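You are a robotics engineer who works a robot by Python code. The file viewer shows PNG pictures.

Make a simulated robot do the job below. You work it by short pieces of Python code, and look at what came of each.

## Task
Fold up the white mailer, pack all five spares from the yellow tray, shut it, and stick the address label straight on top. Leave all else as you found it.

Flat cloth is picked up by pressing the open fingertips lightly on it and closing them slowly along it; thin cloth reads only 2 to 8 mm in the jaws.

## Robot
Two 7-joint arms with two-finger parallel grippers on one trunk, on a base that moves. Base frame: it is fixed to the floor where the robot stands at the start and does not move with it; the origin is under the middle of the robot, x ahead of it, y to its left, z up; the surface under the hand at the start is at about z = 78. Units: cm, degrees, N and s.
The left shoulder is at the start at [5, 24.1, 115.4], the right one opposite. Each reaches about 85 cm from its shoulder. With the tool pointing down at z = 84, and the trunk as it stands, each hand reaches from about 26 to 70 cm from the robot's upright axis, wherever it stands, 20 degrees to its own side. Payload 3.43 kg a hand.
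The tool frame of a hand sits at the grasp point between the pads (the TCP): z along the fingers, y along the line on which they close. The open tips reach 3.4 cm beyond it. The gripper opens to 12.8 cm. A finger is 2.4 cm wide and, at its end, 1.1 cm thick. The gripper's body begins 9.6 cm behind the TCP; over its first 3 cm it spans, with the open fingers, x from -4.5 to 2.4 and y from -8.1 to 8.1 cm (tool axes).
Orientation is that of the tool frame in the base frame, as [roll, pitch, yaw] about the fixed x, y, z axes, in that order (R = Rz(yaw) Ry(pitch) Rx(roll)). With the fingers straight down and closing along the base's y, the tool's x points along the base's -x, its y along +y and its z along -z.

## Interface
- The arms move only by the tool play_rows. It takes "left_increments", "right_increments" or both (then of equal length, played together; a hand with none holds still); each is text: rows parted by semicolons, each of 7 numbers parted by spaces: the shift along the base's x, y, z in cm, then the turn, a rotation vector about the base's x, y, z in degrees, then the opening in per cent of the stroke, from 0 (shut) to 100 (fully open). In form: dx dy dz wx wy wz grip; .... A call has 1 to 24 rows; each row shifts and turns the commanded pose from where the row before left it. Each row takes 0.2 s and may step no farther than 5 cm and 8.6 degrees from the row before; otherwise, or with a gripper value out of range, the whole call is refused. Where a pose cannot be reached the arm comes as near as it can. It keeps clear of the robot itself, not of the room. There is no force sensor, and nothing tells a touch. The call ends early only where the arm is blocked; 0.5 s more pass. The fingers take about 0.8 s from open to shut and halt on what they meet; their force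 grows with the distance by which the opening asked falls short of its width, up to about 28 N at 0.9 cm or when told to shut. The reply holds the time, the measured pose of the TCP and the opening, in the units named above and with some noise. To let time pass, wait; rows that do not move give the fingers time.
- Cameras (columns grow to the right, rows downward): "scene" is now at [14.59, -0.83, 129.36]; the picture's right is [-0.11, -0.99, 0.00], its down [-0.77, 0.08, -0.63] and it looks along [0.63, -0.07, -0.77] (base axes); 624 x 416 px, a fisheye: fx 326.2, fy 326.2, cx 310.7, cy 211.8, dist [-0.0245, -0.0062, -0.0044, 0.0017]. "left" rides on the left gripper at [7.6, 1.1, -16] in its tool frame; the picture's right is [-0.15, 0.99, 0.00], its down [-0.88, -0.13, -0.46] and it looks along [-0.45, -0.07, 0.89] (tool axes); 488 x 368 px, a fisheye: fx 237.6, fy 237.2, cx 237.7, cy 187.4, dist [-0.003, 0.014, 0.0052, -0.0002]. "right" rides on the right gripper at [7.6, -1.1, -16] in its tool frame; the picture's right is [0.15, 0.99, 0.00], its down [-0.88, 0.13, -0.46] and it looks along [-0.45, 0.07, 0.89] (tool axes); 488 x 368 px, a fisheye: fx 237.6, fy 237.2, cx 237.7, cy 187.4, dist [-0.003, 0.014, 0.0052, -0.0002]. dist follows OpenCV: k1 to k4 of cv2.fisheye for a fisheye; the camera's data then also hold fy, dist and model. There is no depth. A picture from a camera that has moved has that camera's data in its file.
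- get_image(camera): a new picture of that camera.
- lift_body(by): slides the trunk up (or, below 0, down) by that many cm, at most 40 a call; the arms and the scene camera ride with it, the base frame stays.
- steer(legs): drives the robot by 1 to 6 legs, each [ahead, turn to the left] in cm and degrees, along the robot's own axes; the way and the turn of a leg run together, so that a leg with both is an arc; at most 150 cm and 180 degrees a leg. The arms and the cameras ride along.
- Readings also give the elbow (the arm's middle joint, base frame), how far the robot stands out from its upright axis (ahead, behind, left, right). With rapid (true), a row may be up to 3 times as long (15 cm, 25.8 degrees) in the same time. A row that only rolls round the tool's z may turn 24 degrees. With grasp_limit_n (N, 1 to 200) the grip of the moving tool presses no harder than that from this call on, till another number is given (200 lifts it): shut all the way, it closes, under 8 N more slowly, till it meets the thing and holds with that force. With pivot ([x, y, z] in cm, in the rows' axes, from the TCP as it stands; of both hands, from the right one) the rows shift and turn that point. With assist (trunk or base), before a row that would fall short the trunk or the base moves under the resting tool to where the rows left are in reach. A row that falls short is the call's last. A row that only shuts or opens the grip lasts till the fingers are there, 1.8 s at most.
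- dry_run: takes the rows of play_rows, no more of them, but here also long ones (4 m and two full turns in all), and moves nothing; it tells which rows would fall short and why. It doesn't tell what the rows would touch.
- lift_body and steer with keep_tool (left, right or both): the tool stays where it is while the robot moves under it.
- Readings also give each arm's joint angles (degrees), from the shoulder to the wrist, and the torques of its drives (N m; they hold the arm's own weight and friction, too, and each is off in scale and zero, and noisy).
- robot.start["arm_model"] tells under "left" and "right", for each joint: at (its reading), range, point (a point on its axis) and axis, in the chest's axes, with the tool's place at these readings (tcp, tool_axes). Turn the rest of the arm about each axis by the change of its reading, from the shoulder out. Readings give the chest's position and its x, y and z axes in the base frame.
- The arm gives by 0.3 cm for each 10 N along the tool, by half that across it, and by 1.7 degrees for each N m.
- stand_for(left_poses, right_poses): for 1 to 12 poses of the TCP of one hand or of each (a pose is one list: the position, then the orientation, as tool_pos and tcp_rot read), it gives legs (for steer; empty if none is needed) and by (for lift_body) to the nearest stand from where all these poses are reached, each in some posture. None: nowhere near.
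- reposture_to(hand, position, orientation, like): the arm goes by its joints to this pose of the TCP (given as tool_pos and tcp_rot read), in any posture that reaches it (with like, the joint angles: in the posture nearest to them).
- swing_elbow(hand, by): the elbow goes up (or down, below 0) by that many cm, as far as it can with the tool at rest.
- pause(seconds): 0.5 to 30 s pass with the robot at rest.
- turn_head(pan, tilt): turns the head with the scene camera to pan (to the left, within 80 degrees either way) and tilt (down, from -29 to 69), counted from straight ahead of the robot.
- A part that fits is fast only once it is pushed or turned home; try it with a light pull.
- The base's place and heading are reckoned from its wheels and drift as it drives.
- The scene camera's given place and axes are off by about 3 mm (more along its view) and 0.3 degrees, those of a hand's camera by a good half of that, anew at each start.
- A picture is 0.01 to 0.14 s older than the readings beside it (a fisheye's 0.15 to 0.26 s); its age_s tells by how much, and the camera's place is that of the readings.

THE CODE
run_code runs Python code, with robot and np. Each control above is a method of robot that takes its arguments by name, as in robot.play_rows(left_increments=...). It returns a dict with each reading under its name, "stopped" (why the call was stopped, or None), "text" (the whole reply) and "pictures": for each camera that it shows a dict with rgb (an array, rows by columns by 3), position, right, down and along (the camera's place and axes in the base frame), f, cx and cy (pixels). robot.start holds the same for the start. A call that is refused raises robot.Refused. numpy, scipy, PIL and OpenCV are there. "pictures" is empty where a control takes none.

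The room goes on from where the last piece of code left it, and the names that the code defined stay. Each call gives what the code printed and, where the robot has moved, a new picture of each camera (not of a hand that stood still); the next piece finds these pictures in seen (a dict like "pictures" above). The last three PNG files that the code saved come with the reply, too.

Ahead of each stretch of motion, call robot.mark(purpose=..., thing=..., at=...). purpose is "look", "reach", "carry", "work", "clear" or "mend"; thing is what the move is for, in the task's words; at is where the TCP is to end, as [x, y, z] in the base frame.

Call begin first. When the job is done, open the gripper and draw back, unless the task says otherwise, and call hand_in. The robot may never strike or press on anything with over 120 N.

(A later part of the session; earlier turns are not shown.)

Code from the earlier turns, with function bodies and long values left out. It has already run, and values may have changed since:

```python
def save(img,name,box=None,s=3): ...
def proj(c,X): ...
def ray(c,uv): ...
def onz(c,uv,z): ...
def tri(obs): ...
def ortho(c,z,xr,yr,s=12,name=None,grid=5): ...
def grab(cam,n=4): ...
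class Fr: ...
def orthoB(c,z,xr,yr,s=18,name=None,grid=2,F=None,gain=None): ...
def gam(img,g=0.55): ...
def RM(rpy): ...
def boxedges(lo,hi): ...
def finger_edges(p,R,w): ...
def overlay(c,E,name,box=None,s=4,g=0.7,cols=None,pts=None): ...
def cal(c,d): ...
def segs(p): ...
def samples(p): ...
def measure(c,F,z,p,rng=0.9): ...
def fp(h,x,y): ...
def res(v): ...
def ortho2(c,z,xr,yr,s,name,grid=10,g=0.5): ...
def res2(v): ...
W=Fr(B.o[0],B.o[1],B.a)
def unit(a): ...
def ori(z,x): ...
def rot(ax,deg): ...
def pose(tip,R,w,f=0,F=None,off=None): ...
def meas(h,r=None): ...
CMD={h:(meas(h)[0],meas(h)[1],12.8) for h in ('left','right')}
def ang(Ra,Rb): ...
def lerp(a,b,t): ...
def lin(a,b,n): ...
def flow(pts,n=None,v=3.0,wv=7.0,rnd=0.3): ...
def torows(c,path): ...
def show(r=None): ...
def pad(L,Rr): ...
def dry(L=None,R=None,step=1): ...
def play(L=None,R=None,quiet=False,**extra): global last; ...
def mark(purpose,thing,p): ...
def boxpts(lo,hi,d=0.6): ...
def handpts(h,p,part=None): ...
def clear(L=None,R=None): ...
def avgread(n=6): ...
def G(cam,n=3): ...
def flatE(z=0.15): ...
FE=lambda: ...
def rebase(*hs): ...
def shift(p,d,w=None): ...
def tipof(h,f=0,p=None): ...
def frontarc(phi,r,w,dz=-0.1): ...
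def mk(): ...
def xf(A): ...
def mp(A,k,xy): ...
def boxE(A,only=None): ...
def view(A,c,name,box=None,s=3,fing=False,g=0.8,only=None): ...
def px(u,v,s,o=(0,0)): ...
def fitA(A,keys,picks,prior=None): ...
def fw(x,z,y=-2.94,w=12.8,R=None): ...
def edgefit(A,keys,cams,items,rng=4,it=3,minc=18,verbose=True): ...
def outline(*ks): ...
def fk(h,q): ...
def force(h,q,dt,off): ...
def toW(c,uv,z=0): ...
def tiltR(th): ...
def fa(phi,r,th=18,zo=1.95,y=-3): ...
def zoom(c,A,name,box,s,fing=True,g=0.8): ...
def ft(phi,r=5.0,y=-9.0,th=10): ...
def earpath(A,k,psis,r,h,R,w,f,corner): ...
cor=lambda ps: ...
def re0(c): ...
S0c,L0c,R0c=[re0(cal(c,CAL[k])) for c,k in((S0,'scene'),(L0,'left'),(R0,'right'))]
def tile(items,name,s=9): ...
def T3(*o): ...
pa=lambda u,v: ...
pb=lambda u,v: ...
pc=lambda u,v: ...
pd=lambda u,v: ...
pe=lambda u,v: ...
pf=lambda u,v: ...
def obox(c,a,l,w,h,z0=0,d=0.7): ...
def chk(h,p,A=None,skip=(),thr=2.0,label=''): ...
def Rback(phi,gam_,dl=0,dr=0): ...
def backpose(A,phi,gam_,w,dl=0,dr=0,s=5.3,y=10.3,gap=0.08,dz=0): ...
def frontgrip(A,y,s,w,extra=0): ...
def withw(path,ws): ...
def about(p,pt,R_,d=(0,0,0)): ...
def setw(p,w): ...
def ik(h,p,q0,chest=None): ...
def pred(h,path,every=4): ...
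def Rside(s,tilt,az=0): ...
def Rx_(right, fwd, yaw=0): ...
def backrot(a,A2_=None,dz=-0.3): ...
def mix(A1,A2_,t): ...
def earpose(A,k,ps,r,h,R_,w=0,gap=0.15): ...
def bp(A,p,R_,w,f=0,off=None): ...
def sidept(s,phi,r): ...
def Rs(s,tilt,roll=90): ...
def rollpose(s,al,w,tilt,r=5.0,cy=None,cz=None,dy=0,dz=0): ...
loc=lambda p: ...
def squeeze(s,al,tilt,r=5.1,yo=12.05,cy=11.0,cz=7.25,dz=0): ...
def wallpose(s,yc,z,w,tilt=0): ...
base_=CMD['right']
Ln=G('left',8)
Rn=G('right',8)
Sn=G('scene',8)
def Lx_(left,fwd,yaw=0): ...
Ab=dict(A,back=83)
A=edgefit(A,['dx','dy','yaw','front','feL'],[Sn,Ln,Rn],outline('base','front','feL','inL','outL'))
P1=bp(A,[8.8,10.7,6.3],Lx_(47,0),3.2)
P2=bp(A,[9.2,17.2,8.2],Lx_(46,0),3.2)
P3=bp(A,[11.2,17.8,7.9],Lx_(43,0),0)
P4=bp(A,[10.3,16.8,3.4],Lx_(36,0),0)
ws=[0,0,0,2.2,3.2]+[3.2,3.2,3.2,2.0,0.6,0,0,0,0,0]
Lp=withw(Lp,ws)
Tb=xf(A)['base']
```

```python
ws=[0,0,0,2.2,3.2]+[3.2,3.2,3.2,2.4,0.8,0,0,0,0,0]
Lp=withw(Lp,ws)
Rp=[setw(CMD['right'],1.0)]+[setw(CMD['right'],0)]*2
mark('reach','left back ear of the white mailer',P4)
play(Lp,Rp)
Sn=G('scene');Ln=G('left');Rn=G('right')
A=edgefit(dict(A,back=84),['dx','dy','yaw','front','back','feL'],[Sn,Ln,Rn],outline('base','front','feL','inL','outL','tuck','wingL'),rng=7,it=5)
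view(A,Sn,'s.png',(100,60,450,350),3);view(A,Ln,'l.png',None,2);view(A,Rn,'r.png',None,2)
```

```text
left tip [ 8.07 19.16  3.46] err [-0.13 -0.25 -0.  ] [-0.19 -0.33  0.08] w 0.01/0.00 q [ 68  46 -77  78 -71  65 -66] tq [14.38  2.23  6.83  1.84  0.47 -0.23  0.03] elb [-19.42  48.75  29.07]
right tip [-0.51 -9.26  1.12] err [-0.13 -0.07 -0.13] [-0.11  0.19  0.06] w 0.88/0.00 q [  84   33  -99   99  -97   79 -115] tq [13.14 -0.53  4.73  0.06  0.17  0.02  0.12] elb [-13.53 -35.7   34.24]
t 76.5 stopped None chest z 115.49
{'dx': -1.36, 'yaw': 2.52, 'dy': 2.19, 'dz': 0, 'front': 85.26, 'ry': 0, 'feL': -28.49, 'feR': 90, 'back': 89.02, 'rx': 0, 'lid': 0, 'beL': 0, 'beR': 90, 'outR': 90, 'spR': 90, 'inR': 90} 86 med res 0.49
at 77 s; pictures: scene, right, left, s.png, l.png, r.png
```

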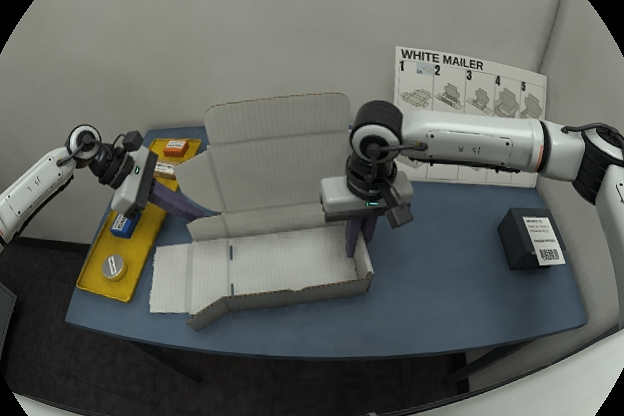

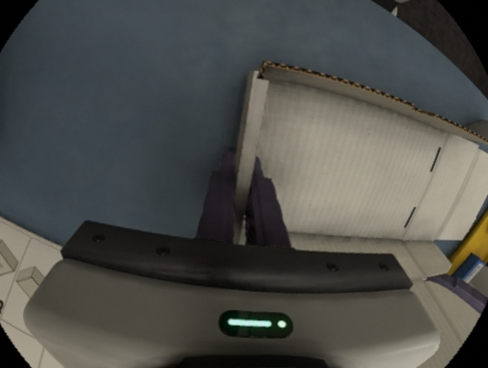

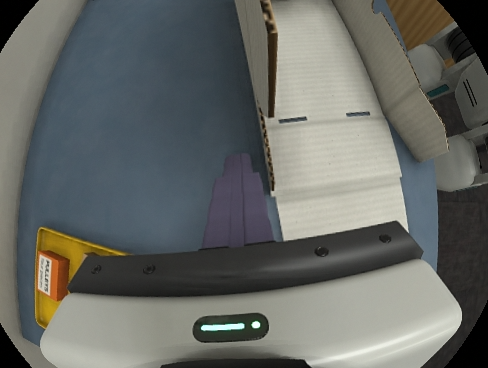

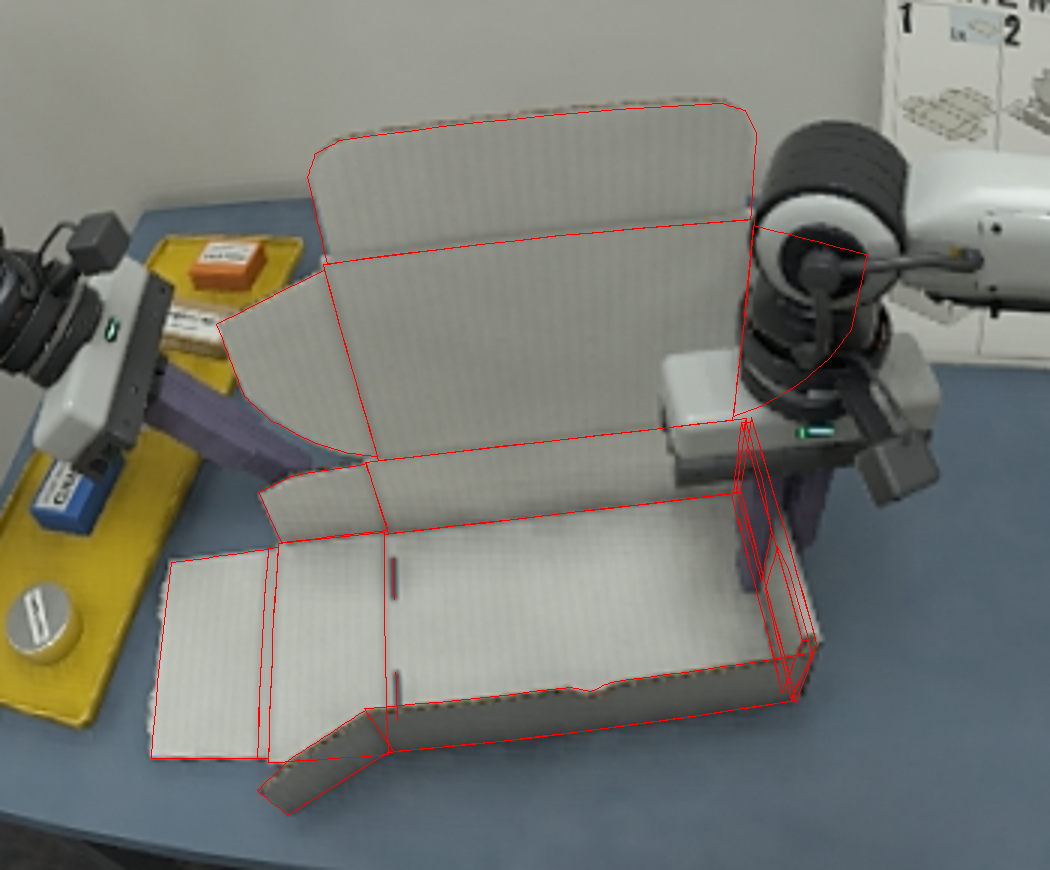

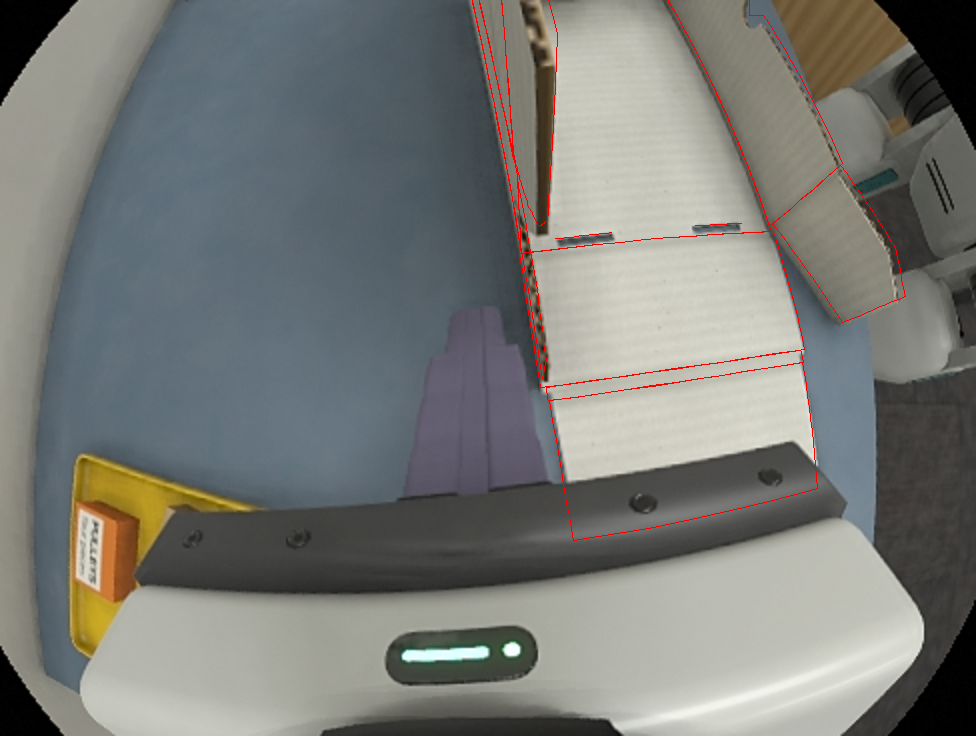

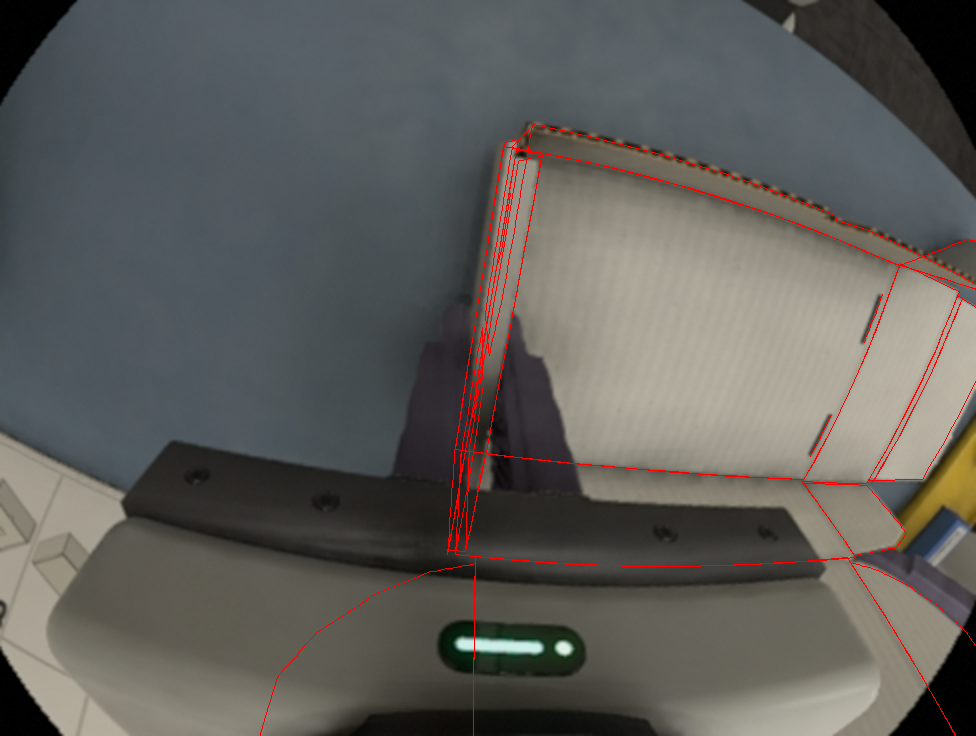

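```python
def Lr(left,fwd,roll=0): return Lx_(left,fwd,-roll)
Tb=xf(A)['base'];loc=lambda p:np.round(Tb[0].T@(tipof('left',0,p)-Tb[1]),1)
keysB=[(0,34,1),(14,33,4),(30,32,8),(48,30,13),(66,28,18),(84,25,22),(102,22,25),(119,19,28),(133,16,30),(144,14,31),(150,13,31)]
EB=[earpose(A,'beL',ps,5.2,3.3,Lr(le,f_)) for ps,le,f_ in keysB]
for (ps,_,_),p in zip(keysB,EB): chk('left',p,dict(A,beL=ps),skip=('beL',),thr=3,label='ps %d %s'%(ps,loc(p)))
clear(EB,None)
keysF=[(-28,12,12,40),(-14,13,11,45),(2,14,10,50),(20,15,8,55),(39,16,6,60),(58,17,4,65),(77,17,2,70),(96,17,0,75),(114,16,-2,80),(130,15,-3,85),(142,14,-4,88),(150,13,-4,90)]
Af=dict(A,beL=85)
EF=[earpose(dict(Af,front=85+4*min(1,i/3)),'feL',ps,5.2,3.3,Lr(le,f_,ro)) for i,(ps,le,f_,ro) in enumerate(keysF)]
for k,p in zip(keysF,EF): chk('left',p,dict(Af,feL=k[0]),skip=('feL',),thr=3,label='ps %d %s'%(k[0],loc(p)))
clear(EF,None)
side=[bp(A,[0.3,28.7,2],Rs(1,31),0),bp(A,sidept(1,50,14),Rs(1,31),0),rollpose(1,10,1.5,28,4.5),rollpose(1,90,8.6,23,5.1),wallpose(1,11.5,0.9,0)]
pred('left',EB+lin(EB[-1],EF[0],6)+EF+flow([EF[-1]]+side,n=20),3)
print([j['range'] for j in robot.start['arm_model']['left']['joints']] if 'joints' in robot.start['arm_model']['left'] else robot.start['arm_model']['left'].keys())
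```

```text
ps 0 [ 8.9 16.6  3.3] f: outL 2.6 table 2.6 spL 3.0 | b: 
ps 14 [ 7.8 16.8  3.3] f: outL 2.6 table 2.6 spL 2.9 | b: 
ps 30 [ 6.5 16.7  3.3] f: outL 2.6 table 2.6 spL 2.9 | b: 
ps 48 [ 4.9 16.2  3.3] f: outL 2.5 table 2.6 | b: 
ps 66 [ 3.6 15.1  3.4] f: outL 2.5 table 2.6 | b: 
ps 84 [ 2.7 13.5  3.4] f: outL 2.5 table 2.6 | b: 
ps 102 [ 2.3 11.6  3.4] f: outL 2.5 table 2.6 base 2.6 | b: 
ps 119 [ 2.4 10.2  3.4] f: base 2.5 table 2.6 outL 2.6 | b: 
ps 133 [2.8 9.  3.4] f: base 2.5 table 2.6 | b: 
ps 144 [3.4 8.1 3.4] f: base 2.5 table 2.6 | b: feL 2.9
ps 150 [3.8 7.6 3.4] f: base 2.5 table 2.6 back 2.9 | b: feL 3.0
hand-hand [22.8 22.8 22.5 20.9 19.  16.5 13.8 11.5  9.4  7.8  7. ] body over table L 9.7 R 13.2
ps -28 [-11.8  15.2   2.9] f: table 2.6 | b: 
ps -14 [-10.7  16.    3.1] f: table 2.8 | b: 
ps 2 [-9.3 16.7  3.2] f: table 2.9 | b: 
ps 20 [-7.5 16.9  3.3] f: outL 2.9 table 3.0 spL 3.0 | b: 
ps 39 [-5.6 16.4  3.3] f: outL 3.0 | b: 
ps 58 [-3.9 15.3  3.4] f: outL 3.0 | b: 
ps 77 [-2.9 13.8  3.4] f: beL 2.2 outL 3.0 | b: 
ps 96 [-2.3 12.4  3.4] f: beL 1.4 outL 3.0 | b: 
ps 114 [-2.3 10.8  3.4] f: beL 1.5 | b: 
ps 130 [-2.6  9.4  3.4] f: beL 1.9 | b: 
ps 142 [-3.1  8.4  3.4] f: beL 2.6 | b: 
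ps 150 [-3.6  7.8  3.4] f:  | b: 
hand-hand [18.7 19.  19.1 18.8 18.  16.8 15.2 13.8 12.  10.5  9.3  8.4] body over table L 13.3 R 13.2
left 0 [ 68  49 -79  84 -74  64 -61] elbow [-20.   49.4  29.7] 0.00
left 3 [ 68  59 -84 109 -96  50 -37] elbow [-24.1  53.   31. ] 0.00
left 6 [  67   52  -88  125 -133   60   -2] elbow [-21.5  50.6  29.4] 0.00
left 9 [  68   38  -90  123 -144   75    6] elbow [-16.8  45.1  27.8] 0.00
left 12 [  71   44  -93  130 -136   74   -7] elbow [-18.1  47.5  29.6] 0.00
left 15 [  75   53  -98  140 -127   72  -28] elbow [-21.  51.  32.] 0.00
left 18 [  78   58  -99  141 -120   70  -44] elbow [-23.1  52.8  33.4] 0.00
left 21 [  82   58  -99  127 -104   63  -76] elbow [-22.7  52.7  34.7] 0.00
left 24 [ 83  47 -97 113 -92  65 -98] elbow [-18.1  48.7  34.5] 0.00
left 27 [  84   37  -97  107  -89   69 -107] elbow [-14.7  44.4  34.5] 0.00
left 30 [  83   45  -97  110  -89   66 -115] elbow [-17.6  48.2  34.3] 0.00
left 33 [  79   62  -95  108  -80   61 -138] elbow [-24.7  54.   34. ] 0.00
left 36 [  76   71  -92  100  -68   61 -158] elbow [-28.9  56.1  34.3] 0.00
left 39 [  83   68  -90  107  -70   65 -144] elbow [-27.1  55.4  35.6] 0.00
left 42 [  87   55  -90  110  -76   64 -127] elbow [-21.2  51.7  36.3] 0.00
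left 45 [  86   42  -97  106  -89   65 -115] elbow [-16.3  46.7  35.3] 0.00
left 48 [  88   29 -104  100  -95   75 -105] elbow [-12.5  40.7  35.7] 0.00
dict_keys(['at', 'range', 'point', 'axis', 'slides', 'tcp', 'tool_axes'])
at 77 s; pictures: none, as the robot has not moved
```

```python
print(robot.start['arm_model']['left']['range'])
for uv in ((16,297),(2,284),(3,345)):
    print(uv,[np.round(toW(Sn,uv,z),0) for z in (-78,-40,0,25)])
save(gam(Sn['rgb'].astype(float),0.5),'s.png',(0,200,160,416),4)
save(gam(S0c['rgb'].astype(float),0.5),'s0.png',None,2)
r=dry(EB)
```

```text
[[-66.0, 170.0], [-23.0, 147.0], [-147.0, 147.0], [2.0, 144.0], [-164.0, 164.0], [-115.0, 115.0], [-172.0, 172.0]]
(16, 297) [array([ 27., 171., -78.]), array([ 10., 121., -40.]), array([-8., 69.,  0.]), array([-19.,  36.,  25.])]
(2, 284) [array([ 35., 193., -78.]), array([ 15., 137., -40.]), array([-5., 78.,  0.]), array([-17.,  41.,  25.])]
(3, 345) [array([ -6., 175., -78.]), array([-13., 124., -40.]), array([-21.,  71.,   0.]), array([-26.,  37.,  25.])]
every row is in reach
at 77 s; pictures: scene, s.png, s0.png
```

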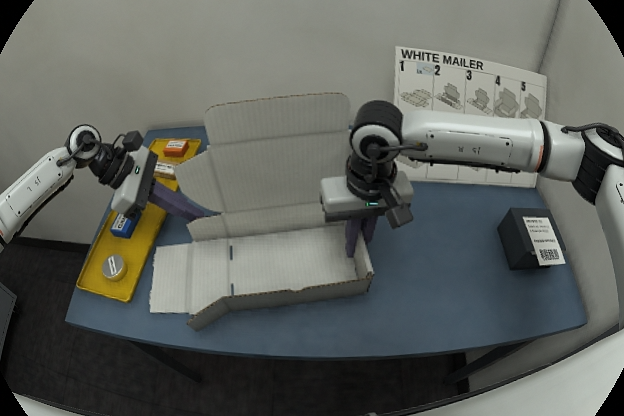

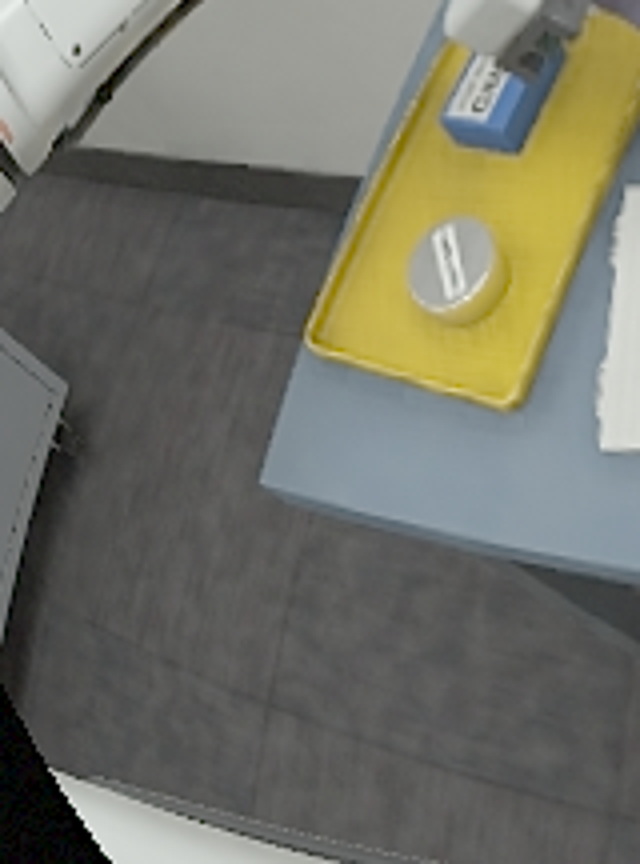

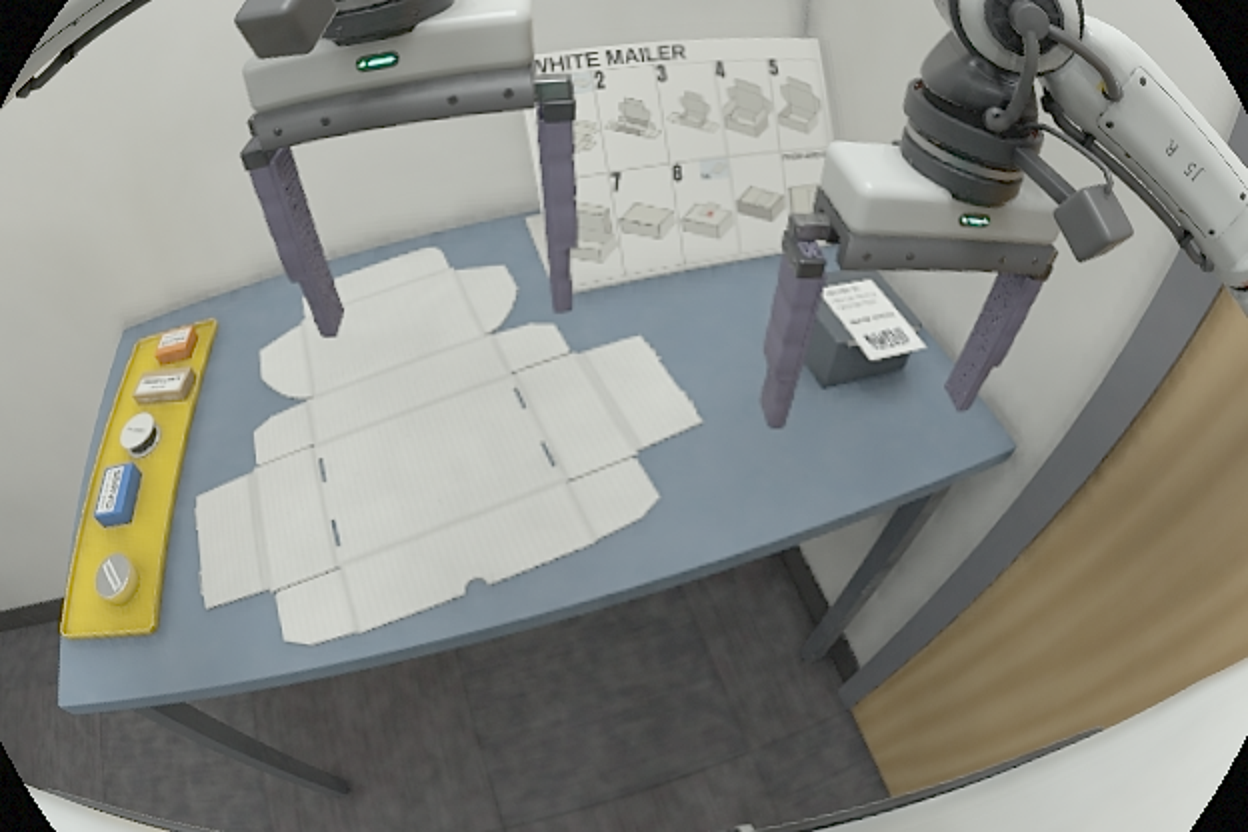

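```python
keysB[-1]=(152,13,31)
EB=[earpose(A,'beL',ps,5.2,3.3,Lr(le,f_)) for ps,le,f_ in keysB]
F0=earpose(dict(A,front=85),'feL',-28.5,5.0,3.4,Lr(13,5,38),gap=0.8)
T1=bp(A,[1.3,9.8,8.6],Lr(14,24,8),0);T2=bp(A,[-6,13,9.3],Lr(14,12,22),0);T3_=bp(A,[-11.9,14.7,8.8],Lr(13,6,34),0)
TR=flow([EB[-1],T1,T2,T3_,F0],n=10,rnd=0.35)
for p in TR: chk('left',p,dict(A,beL=88),thr=2,label=str(loc(p)))
Lp=[lerp(CMD['left'],EB[0],0.6)]+EB+[EB[-1]]+TR
print(len(Lp),[round(ang(a[1],b[1]),1) for a,b in zip([CMD['left']]+Lp[:-1],Lp)])
pred('left',Lp);r=dry(Lp)
```

```text
[3.3 8.1 4.7] f: beL 1.8 | b: 
[2.1 9.1 7. ] f: beL 1.3 | b: 
[ 0.3 10.2  8.6] f:  | b: 
[-2.3 11.3  8.9] f:  | b: 
[-4.9 12.5  9.2] f:  | b: 
[-7.7 13.5  9.1] f:  | b: 
[-10.6  14.3   8.8] f: feL 1.9 | b: 
[-12.   14.7   7.1] f: feL 0.6 | b: 
[-12.2  14.7   4.3] f: feL 0.4 | b: 
[-12.3  14.7   3. ] f: feL 0.2 | b: 
23 [np.float64(1.4), np.float64(0.9), np.float64(3.2), np.float64(4.1), np.float64(5.4), np.float64(5.4), np.float64(5.0), np.float64(4.2), np.float64(4.2), np.float64(3.6), np.float64(2.2), np.float64(1.0), np.float64(0.0), np.float64(2.6), np.float64(4.7), np.float64(5.5), np.float64(6.6), np.float64(6.7), np.float64(6.7), np.float64(6.6), np.float64(4.1), np.float64(2.1), np.float64(0.9)]
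left 0 [ 68  48 -78  81 -73  65 -63] elbow [-19.7  49.1  29.5] 0.00
left 4 [ 68  59 -84 109 -96  50 -37] elbow [-24.1  53.   31. ] 0.00
left 8 [  67   47  -89  126 -140   66    3] elbow [-19.7  48.7  28.5] 0.00
left 12 [  69   36  -90  121 -143   76    6] elbow [-16.2  44.1  27.8] 0.00
left 16 [  78   47  -85  131 -116   77  -16] elbow [-18.5  48.9  33. ] 0.00
left 20 [  78   56  -88  140 -105   77  -37] elbow [-21.8  51.9  33.5] 0.00
left 22 [  73   55  -92  138 -113   73  -40] elbow [-22.1  51.8  31.7] 0.00
every row is in reach
at 77 s; pictures: scene
```

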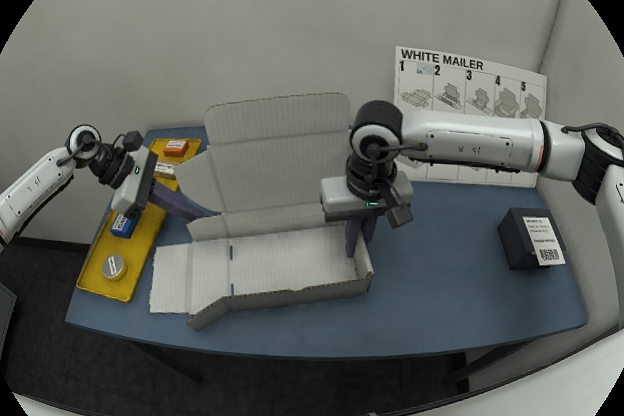

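```python
F0=earpose(dict(A,front=85),'feL',-28.5,5.0,3.5,Lr(13,5,38),gap=1.5)
T3_=bp(A,[-13.2,14.3,9.0],Lr(13,6,34),0)
TR=flow([EB[-1],T1,T2,T3_,F0],n=10,rnd=0.35)
for p in TR[-5:]: chk('left',p,dict(A,beL=88),thr=2,label=str(loc(p)))
mark('work','left back ear of the white mailer',EB[-1])
play([lerp(CMD['left'],EB[0],0.6)]+EB)
Sx=G('scene');Lx=G('left')
Ax=edgefit(dict(A,beL=152),['dx','dy','yaw','front','back','feL'],[Sx],outline('base','front','feL','inL','outL','tuck','wingL'))
view(Ax,Sx,'s.png',(100,60,450,350),3);view(Ax,Lx,'l.png',None,2)
```

```text
[-8.6 13.5  9.2] f:  | b: 
[-11.7  14.    9. ] f:  | b: 
[-13.1  14.3   7.4] f: feL 1.6 | b: 
[-13.   14.4   4.4] f: feL 1.3 | b: 
[-12.9  14.4   3. ] f: feL 0.9 | b: 
left tip [2.17 9.46 3.36] err [-0.11 -0.4  -0.05] [-0.1  -0.    0.46] w 0.01/0.00 q [  68   35  -90  121 -143   77    6] tq [11.25 -0.35  6.74  2.3  -0.63 -0.25  0.01] elb [-15.94  43.87  27.18]
right tip [-0.48 -9.27  1.11] err [-0.12 -0.08 -0.14] [ 0.    0.   -0.04] w 0.88/0.00 q [  84   33  -99   99  -97   79 -115] tq [13.26 -1.11  4.84  0.47  0.25 -0.24  0.05] elb [-13.53 -35.7   34.24]
t 79.3 stopped None chest z 115.33
{'dx': -1.34, 'yaw': 2.56, 'dy': 2.16, 'dz': 0, 'front': 85.03, 'ry': 0, 'feL': -28.86, 'feR': 90, 'back': 88.64, 'rx': 0, 'lid': 0, 'beL': 152, 'beR': 90, 'outR': 90, 'spR': 90, 'inR': 90} 22 med res 0.05
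at 79 s; pictures: scene, left, s.png, l.png
```

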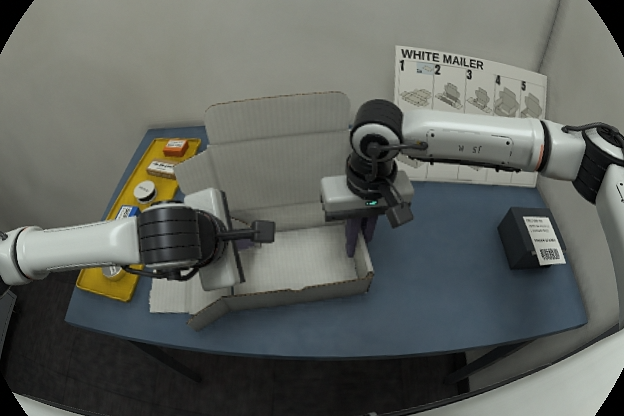

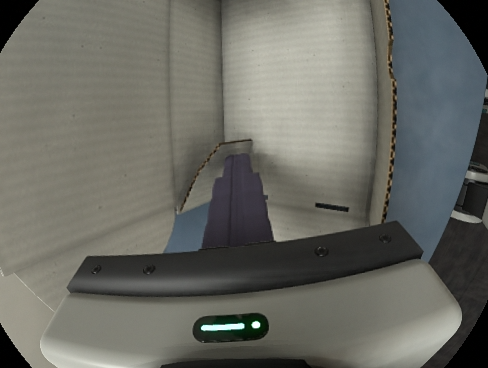

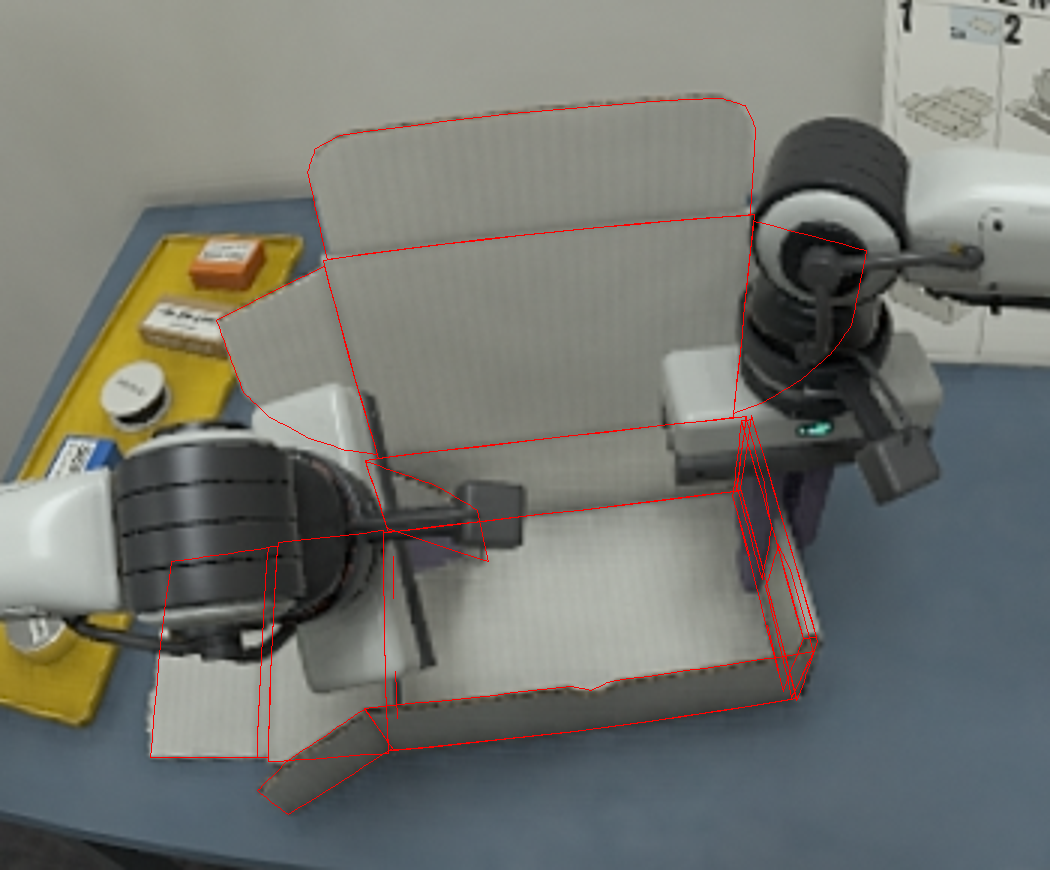

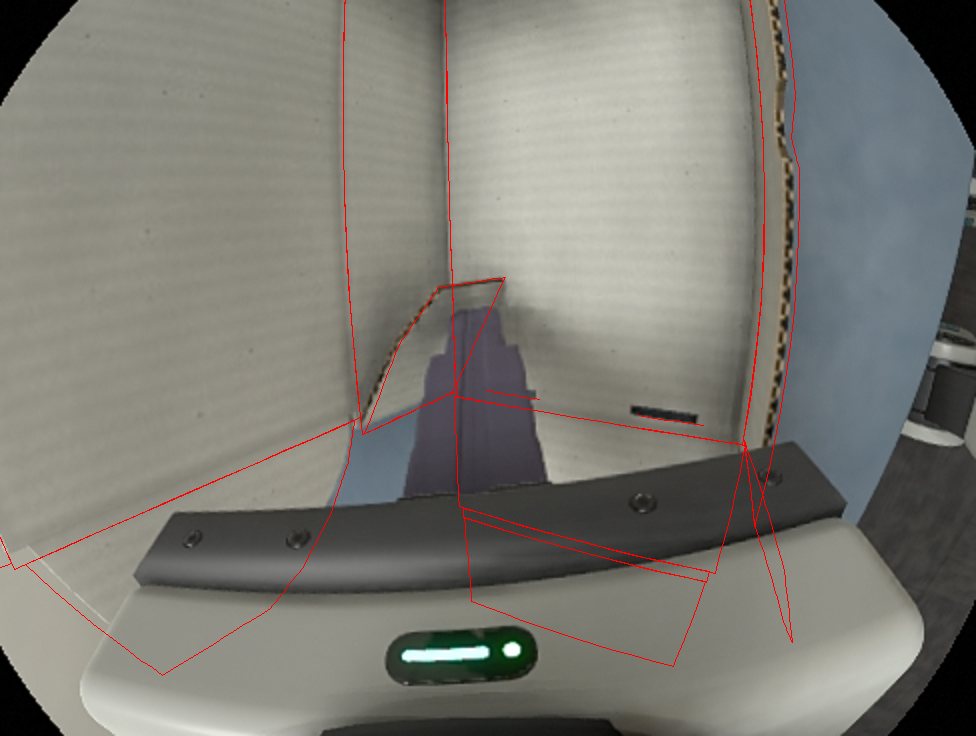

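```python
mark('reach','left front ear of the white mailer',F0)
play(TR)
Sn=G('scene');Ln=G('left');Rn=G('right')
A=edgefit(dict(A,beL=85),['dx','dy','yaw','front','back','feL','beL'],[Sn,Ln,Rn],outline('base','front','feL','beL','inL','outL','tuck','wingL'),rng=6,it=4)
view(A,Sn,'s.png',(100,60,450,350),3);view(A,Ln,'l.png',None,2);view(A,Rn,'r.png',None,2)
```

```text
left tip [-14.95  15.95   3.22] err [-0.03 -0.02  0.12] [-0.21  0.09  0.25] w 0.01/0.00 q [  72   54  -92  139 -113   74  -38] tq [ 7.61  0.5   4.7   1.41 -0.1  -0.11  0.02] elb [-21.82  51.68  31.29]
right tip [-0.48 -9.27  1.16] err [-0.11 -0.07 -0.09] [-0.1   0.09  0.16] w 0.88/0.00 q [  84   33  -99   99  -97   79 -115] tq [12.5  -1.22  4.63 -0.28  0.07 -0.15  0.19] elb [-13.36 -35.65  34.63]
t 81.7 stopped None chest z 115.41
{'dx': -1.14, 'yaw': 2.8, 'dy': 2.23, 'dz': 0, 'front': 83.13, 'ry': 0, 'feL': -25.0, 'feR': 90, 'back': 88.32, 'rx': 0, 'lid': 0, 'beL': 74.27, 'beR': 90, 'outR': 90, 'spR': 90, 'inR': 90} 73 med res 0.47
at 82 s; pictures: scene, left, s.png, l.png, r.png
```

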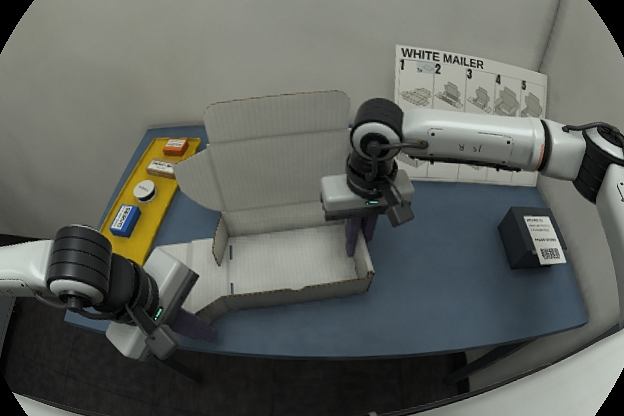

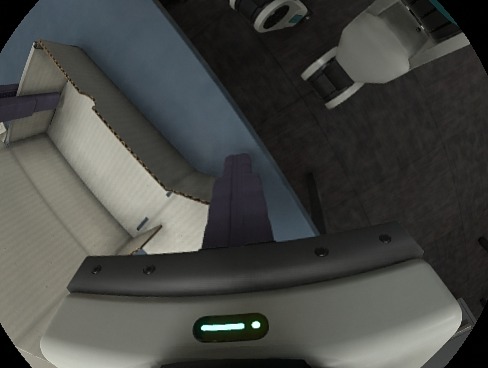

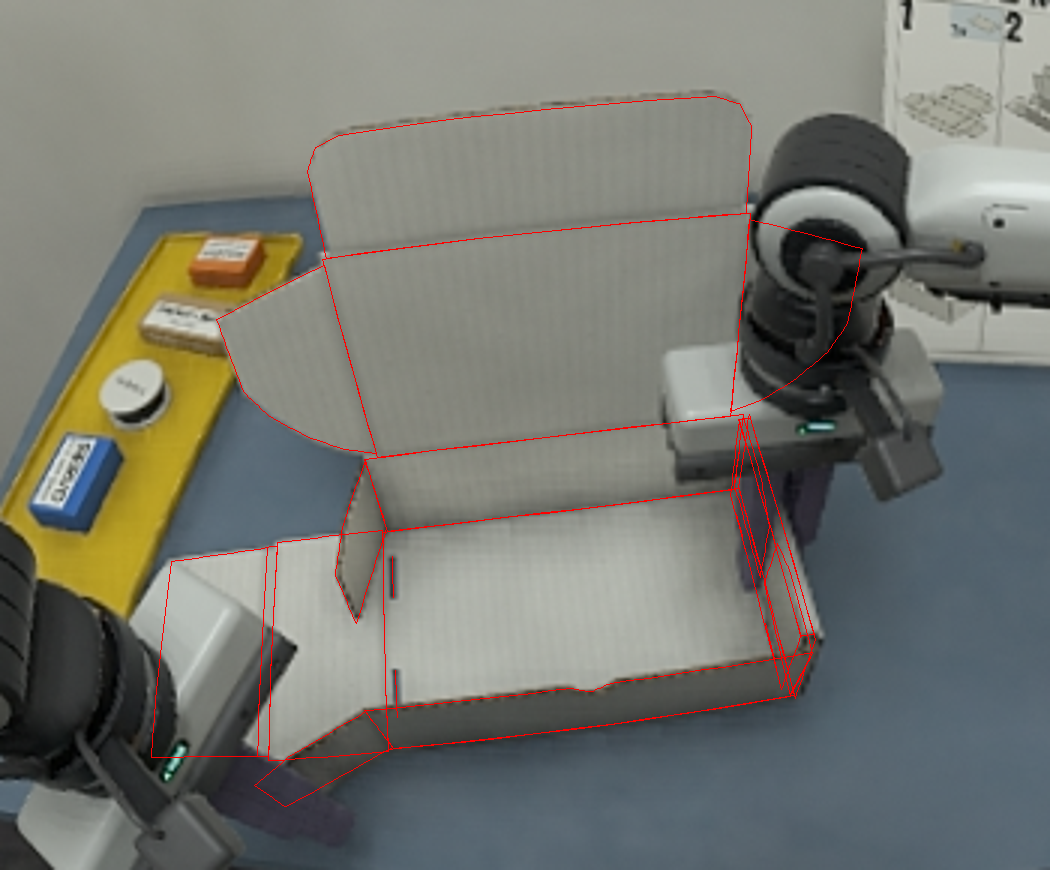

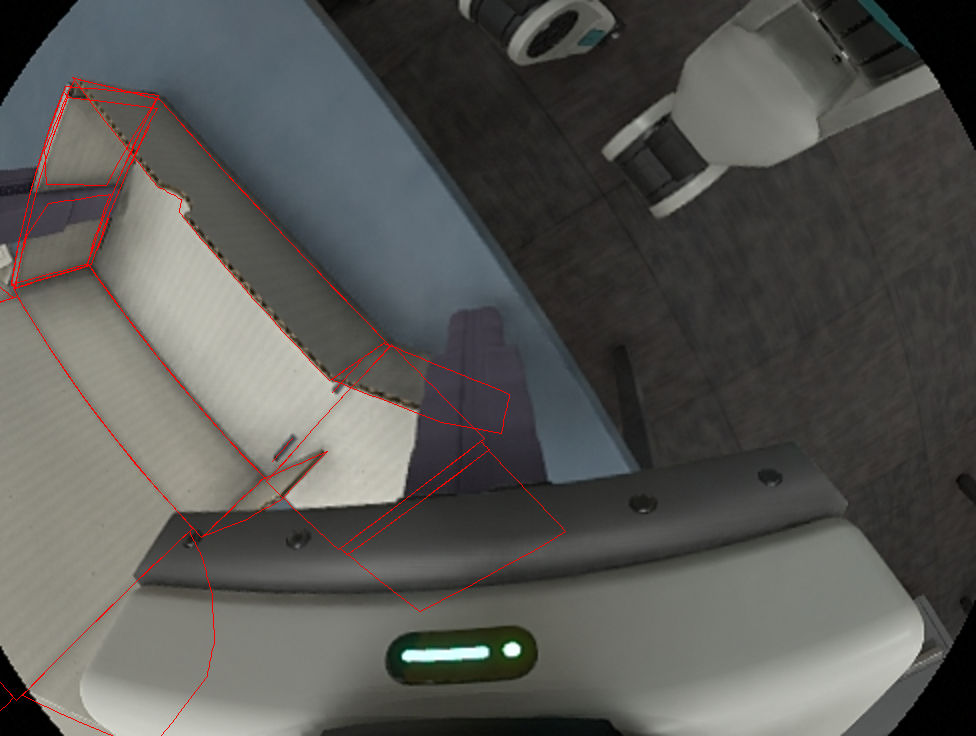

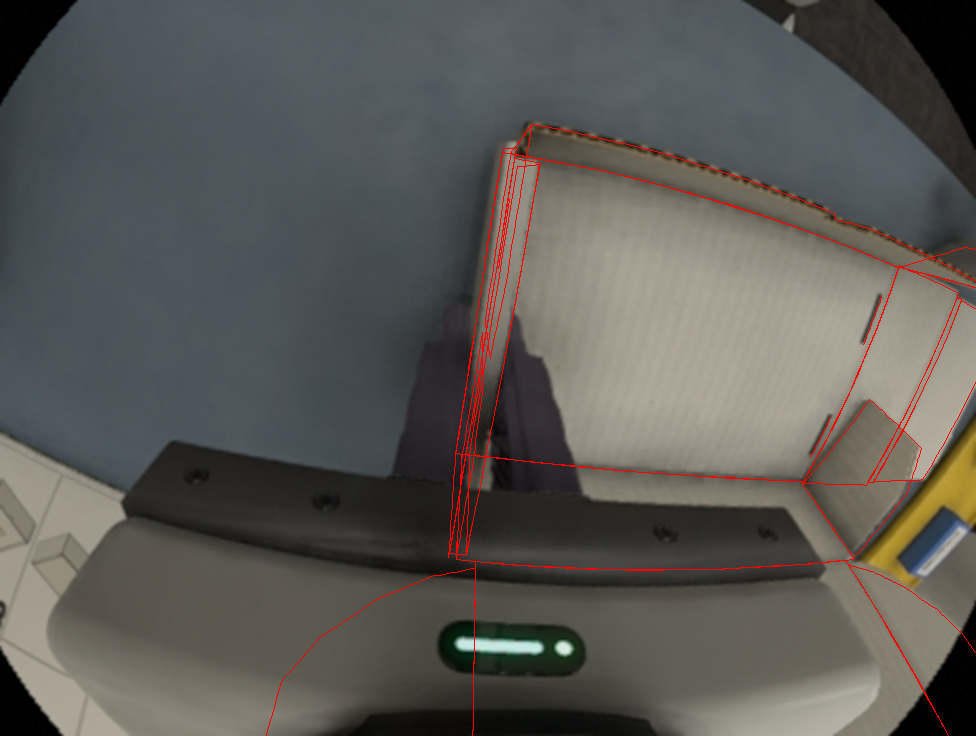

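```python
A=edgefit(dict(A,feL=-28.5),['dx','dy','yaw','front','back','beL'],[Sn,Rn],outline('base','front','beL','inL','outL','tuck','wingL'))
Tb=xf(A)['base']
kF=[(-28,13,5,33),(-14,13,5,27),(2,13,5,20),(20,13,4,12)]
EF=[earpose(dict(A,front=85+i*0.7),'feL',ps,5.0,3.7,Lr(le,f_,ro)) for i,(ps,le,f_,ro) in enumerate(kF)]
rows=[(-5.7,16.4,0.8,5),(-3.9,16.1,2.8,0),(-2.1,15.9,4.6,0),(-0.8,15.5,5.2,0),(-0.2,14.3,4.8,0),(-0.1,12.9,4.6,0),(-0.1,11.5,4.9,0),(-0.1,10.2,5.8,0),(-0.1,9.1,7.2,0),(-0.1,8.3,8.7,0),(-0.1,7.8,9.8,0)]
E2=[bp(A,[x,y,3.8],Lr(12,3.5,ro),w) for x,y,w,ro in rows]
for p in EF+E2: chk('left',p,A,skip=('feL',),thr=2.5,label='%s w%.1f'%(loc(p),p[2]))
clear(EF+E2,None)
Lp=EF+E2;ws=[p[2] for p in Lp];ws=ws[1:]+[ws[-1]];Lp=withw(Lp,ws)
pred('left',Lp);print([round(float(ang(a[1],b[1])),1) for a,b in zip([CMD['left']]+Lp[:-1],Lp)])
```

```text
{'dx': -1.15, 'yaw': 2.71, 'dy': 2.13, 'dz': 0, 'front': 84.66, 'ry': 0, 'feL': -28.5, 'feR': 90, 'back': 88.93, 'rx': 0, 'lid': 0, 'beL': 73.2, 'beR': 90, 'outR': 90, 'spR': 90, 'inR': 90} 52 med res 0.28
[-11.8  15.    3.3] w0.0 f:  | b: 
[-10.8  15.9   3.5] w0.0 f:  | b: 
[-9.2 16.5  3.6] w0.0 f:  | b: 
[-7.4 16.6  3.7] w0.0 f:  | b: 
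[-5.7 16.4  3.8] w0.8 f:  | b: 
[-3.9 16.1  3.8] w2.8 f:  | b: 
[-2.1 15.9  3.8] w4.6 f: beL 1.3 | b: 
[-0.8 15.5  3.8] w5.2 f: beL 1.1 | b: 
[-0.2 14.3  3.8] w4.8 f: beL 0.2 | b: wingL 2.0
[-0.1 12.9  3.8] w4.6 f: beL 0.1 | b: wingL 1.9
[-0.1 11.5  3.8] w4.9 f: beL 0.1 | b: wingL 1.9 lid 2.4
[-0.1 10.2  3.8] w5.8 f: beL 0.4 | b: wingL 1.9 lid 1.9
[-0.1  9.1  3.8] w7.2 f: beL 1.2 | b: wingL 1.9 lid 1.9 tuck 2.3
[-0.1  8.3  3.8] w8.7 f: beL 1.7 front 2.0 back 2.1 lid 2.1 wingL 2.2 | b: wingL 1.9 lid 1.9 tuck 2.3
[-0.1  7.8  3.8] w9.8 f: front 1.4 back 1.5 lid 1.5 wingL 1.8 beL 2.0 | b: wingL 1.9 lid 1.9 tuck 2.3
hand-hand [18.  18.8 19.6 17.8 16.1 15.2 14.9 14.5 13.3 12.  10.7  9.6  8.6  8.   7.5] body over table L 14.0 R 13.2
left 0 [  73   55  -90  137 -111   74  -37] elbow [-22.3  51.9  31.6] 0.00
left 4 [  74   54  -86  124 -103   75  -22] elbow [-21.4  51.3  31.9] 0.00
left 8 [  75   46  -85  111 -100   76  -22] elbow [-18.3  48.3  31.6] 0.00
left 12 [  76   37  -86  108 -102   77  -16] elbow [-15.3  44.4  31. ] 0.00
left 14 [  76   34  -86  107 -103   77  -15] elbow [-14.7  43.3  30.9] 0.00
[5.2, 6.0, 7.0, 8.1, 7.0, 5.0, 0.0, 0.0, 0.0, 0.0, 0.0, 0.0, 0.0, 0.0, 0.0]
at 82 s; pictures: none, as the robot has not moved
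```

```python
mark('work','left ears of the white mailer',Lp[-1])
play(Lp)
Sx=G('scene');Lx=G('left');Rx=G('right')
Ax=edgefit(dict(A,beL=163,feL=160),['dx','dy','yaw','front','back','feL','beL'],[Sx,Lx,Rx],outline('base','front','feL','beL','inL','tuck'))
view(Ax,Lx,'l.png',None,2);view(Ax,Rx,'r.png',None,2)
```

```text
left tip [-1.69  9.59  3.91] err [-0.08 -0.32  0.06] [-0.1  -0.1   0.09] w 9.74/9.80 q [  75   34  -86  107 -103   77  -15] tq [12.64 -2.74  7.21  1.62  0.07 -0.57 -0.01] elb [-14.91  43.34  30.66]
right tip [-0.49 -9.28  1.09] err [-0.12 -0.09 -0.16] [-0.1   0.09  0.16] w 0.88/0.00 q [  84   33  -99   99  -97   79 -115] tq [13.55 -2.22  5.33  0.6   0.27 -0.45  0.24] elb [-13.36 -35.65  34.63]
t 85.1 stopped None chest z 115.43
{'dx': -1.3, 'yaw': 2.49, 'dy': 2.27, 'dz': 0, 'front': 85.38, 'ry': 0, 'feL': 159.64, 'feR': 90, 'back': 84.63, 'rx': 0, 'lid': 0, 'beL': 157.99, 'beR': 90, 'outR': 90, 'spR': 90, 'inR': 90} 46 med res 0.22
at 85 s; pictures: scene, left, l.png, r.png
```

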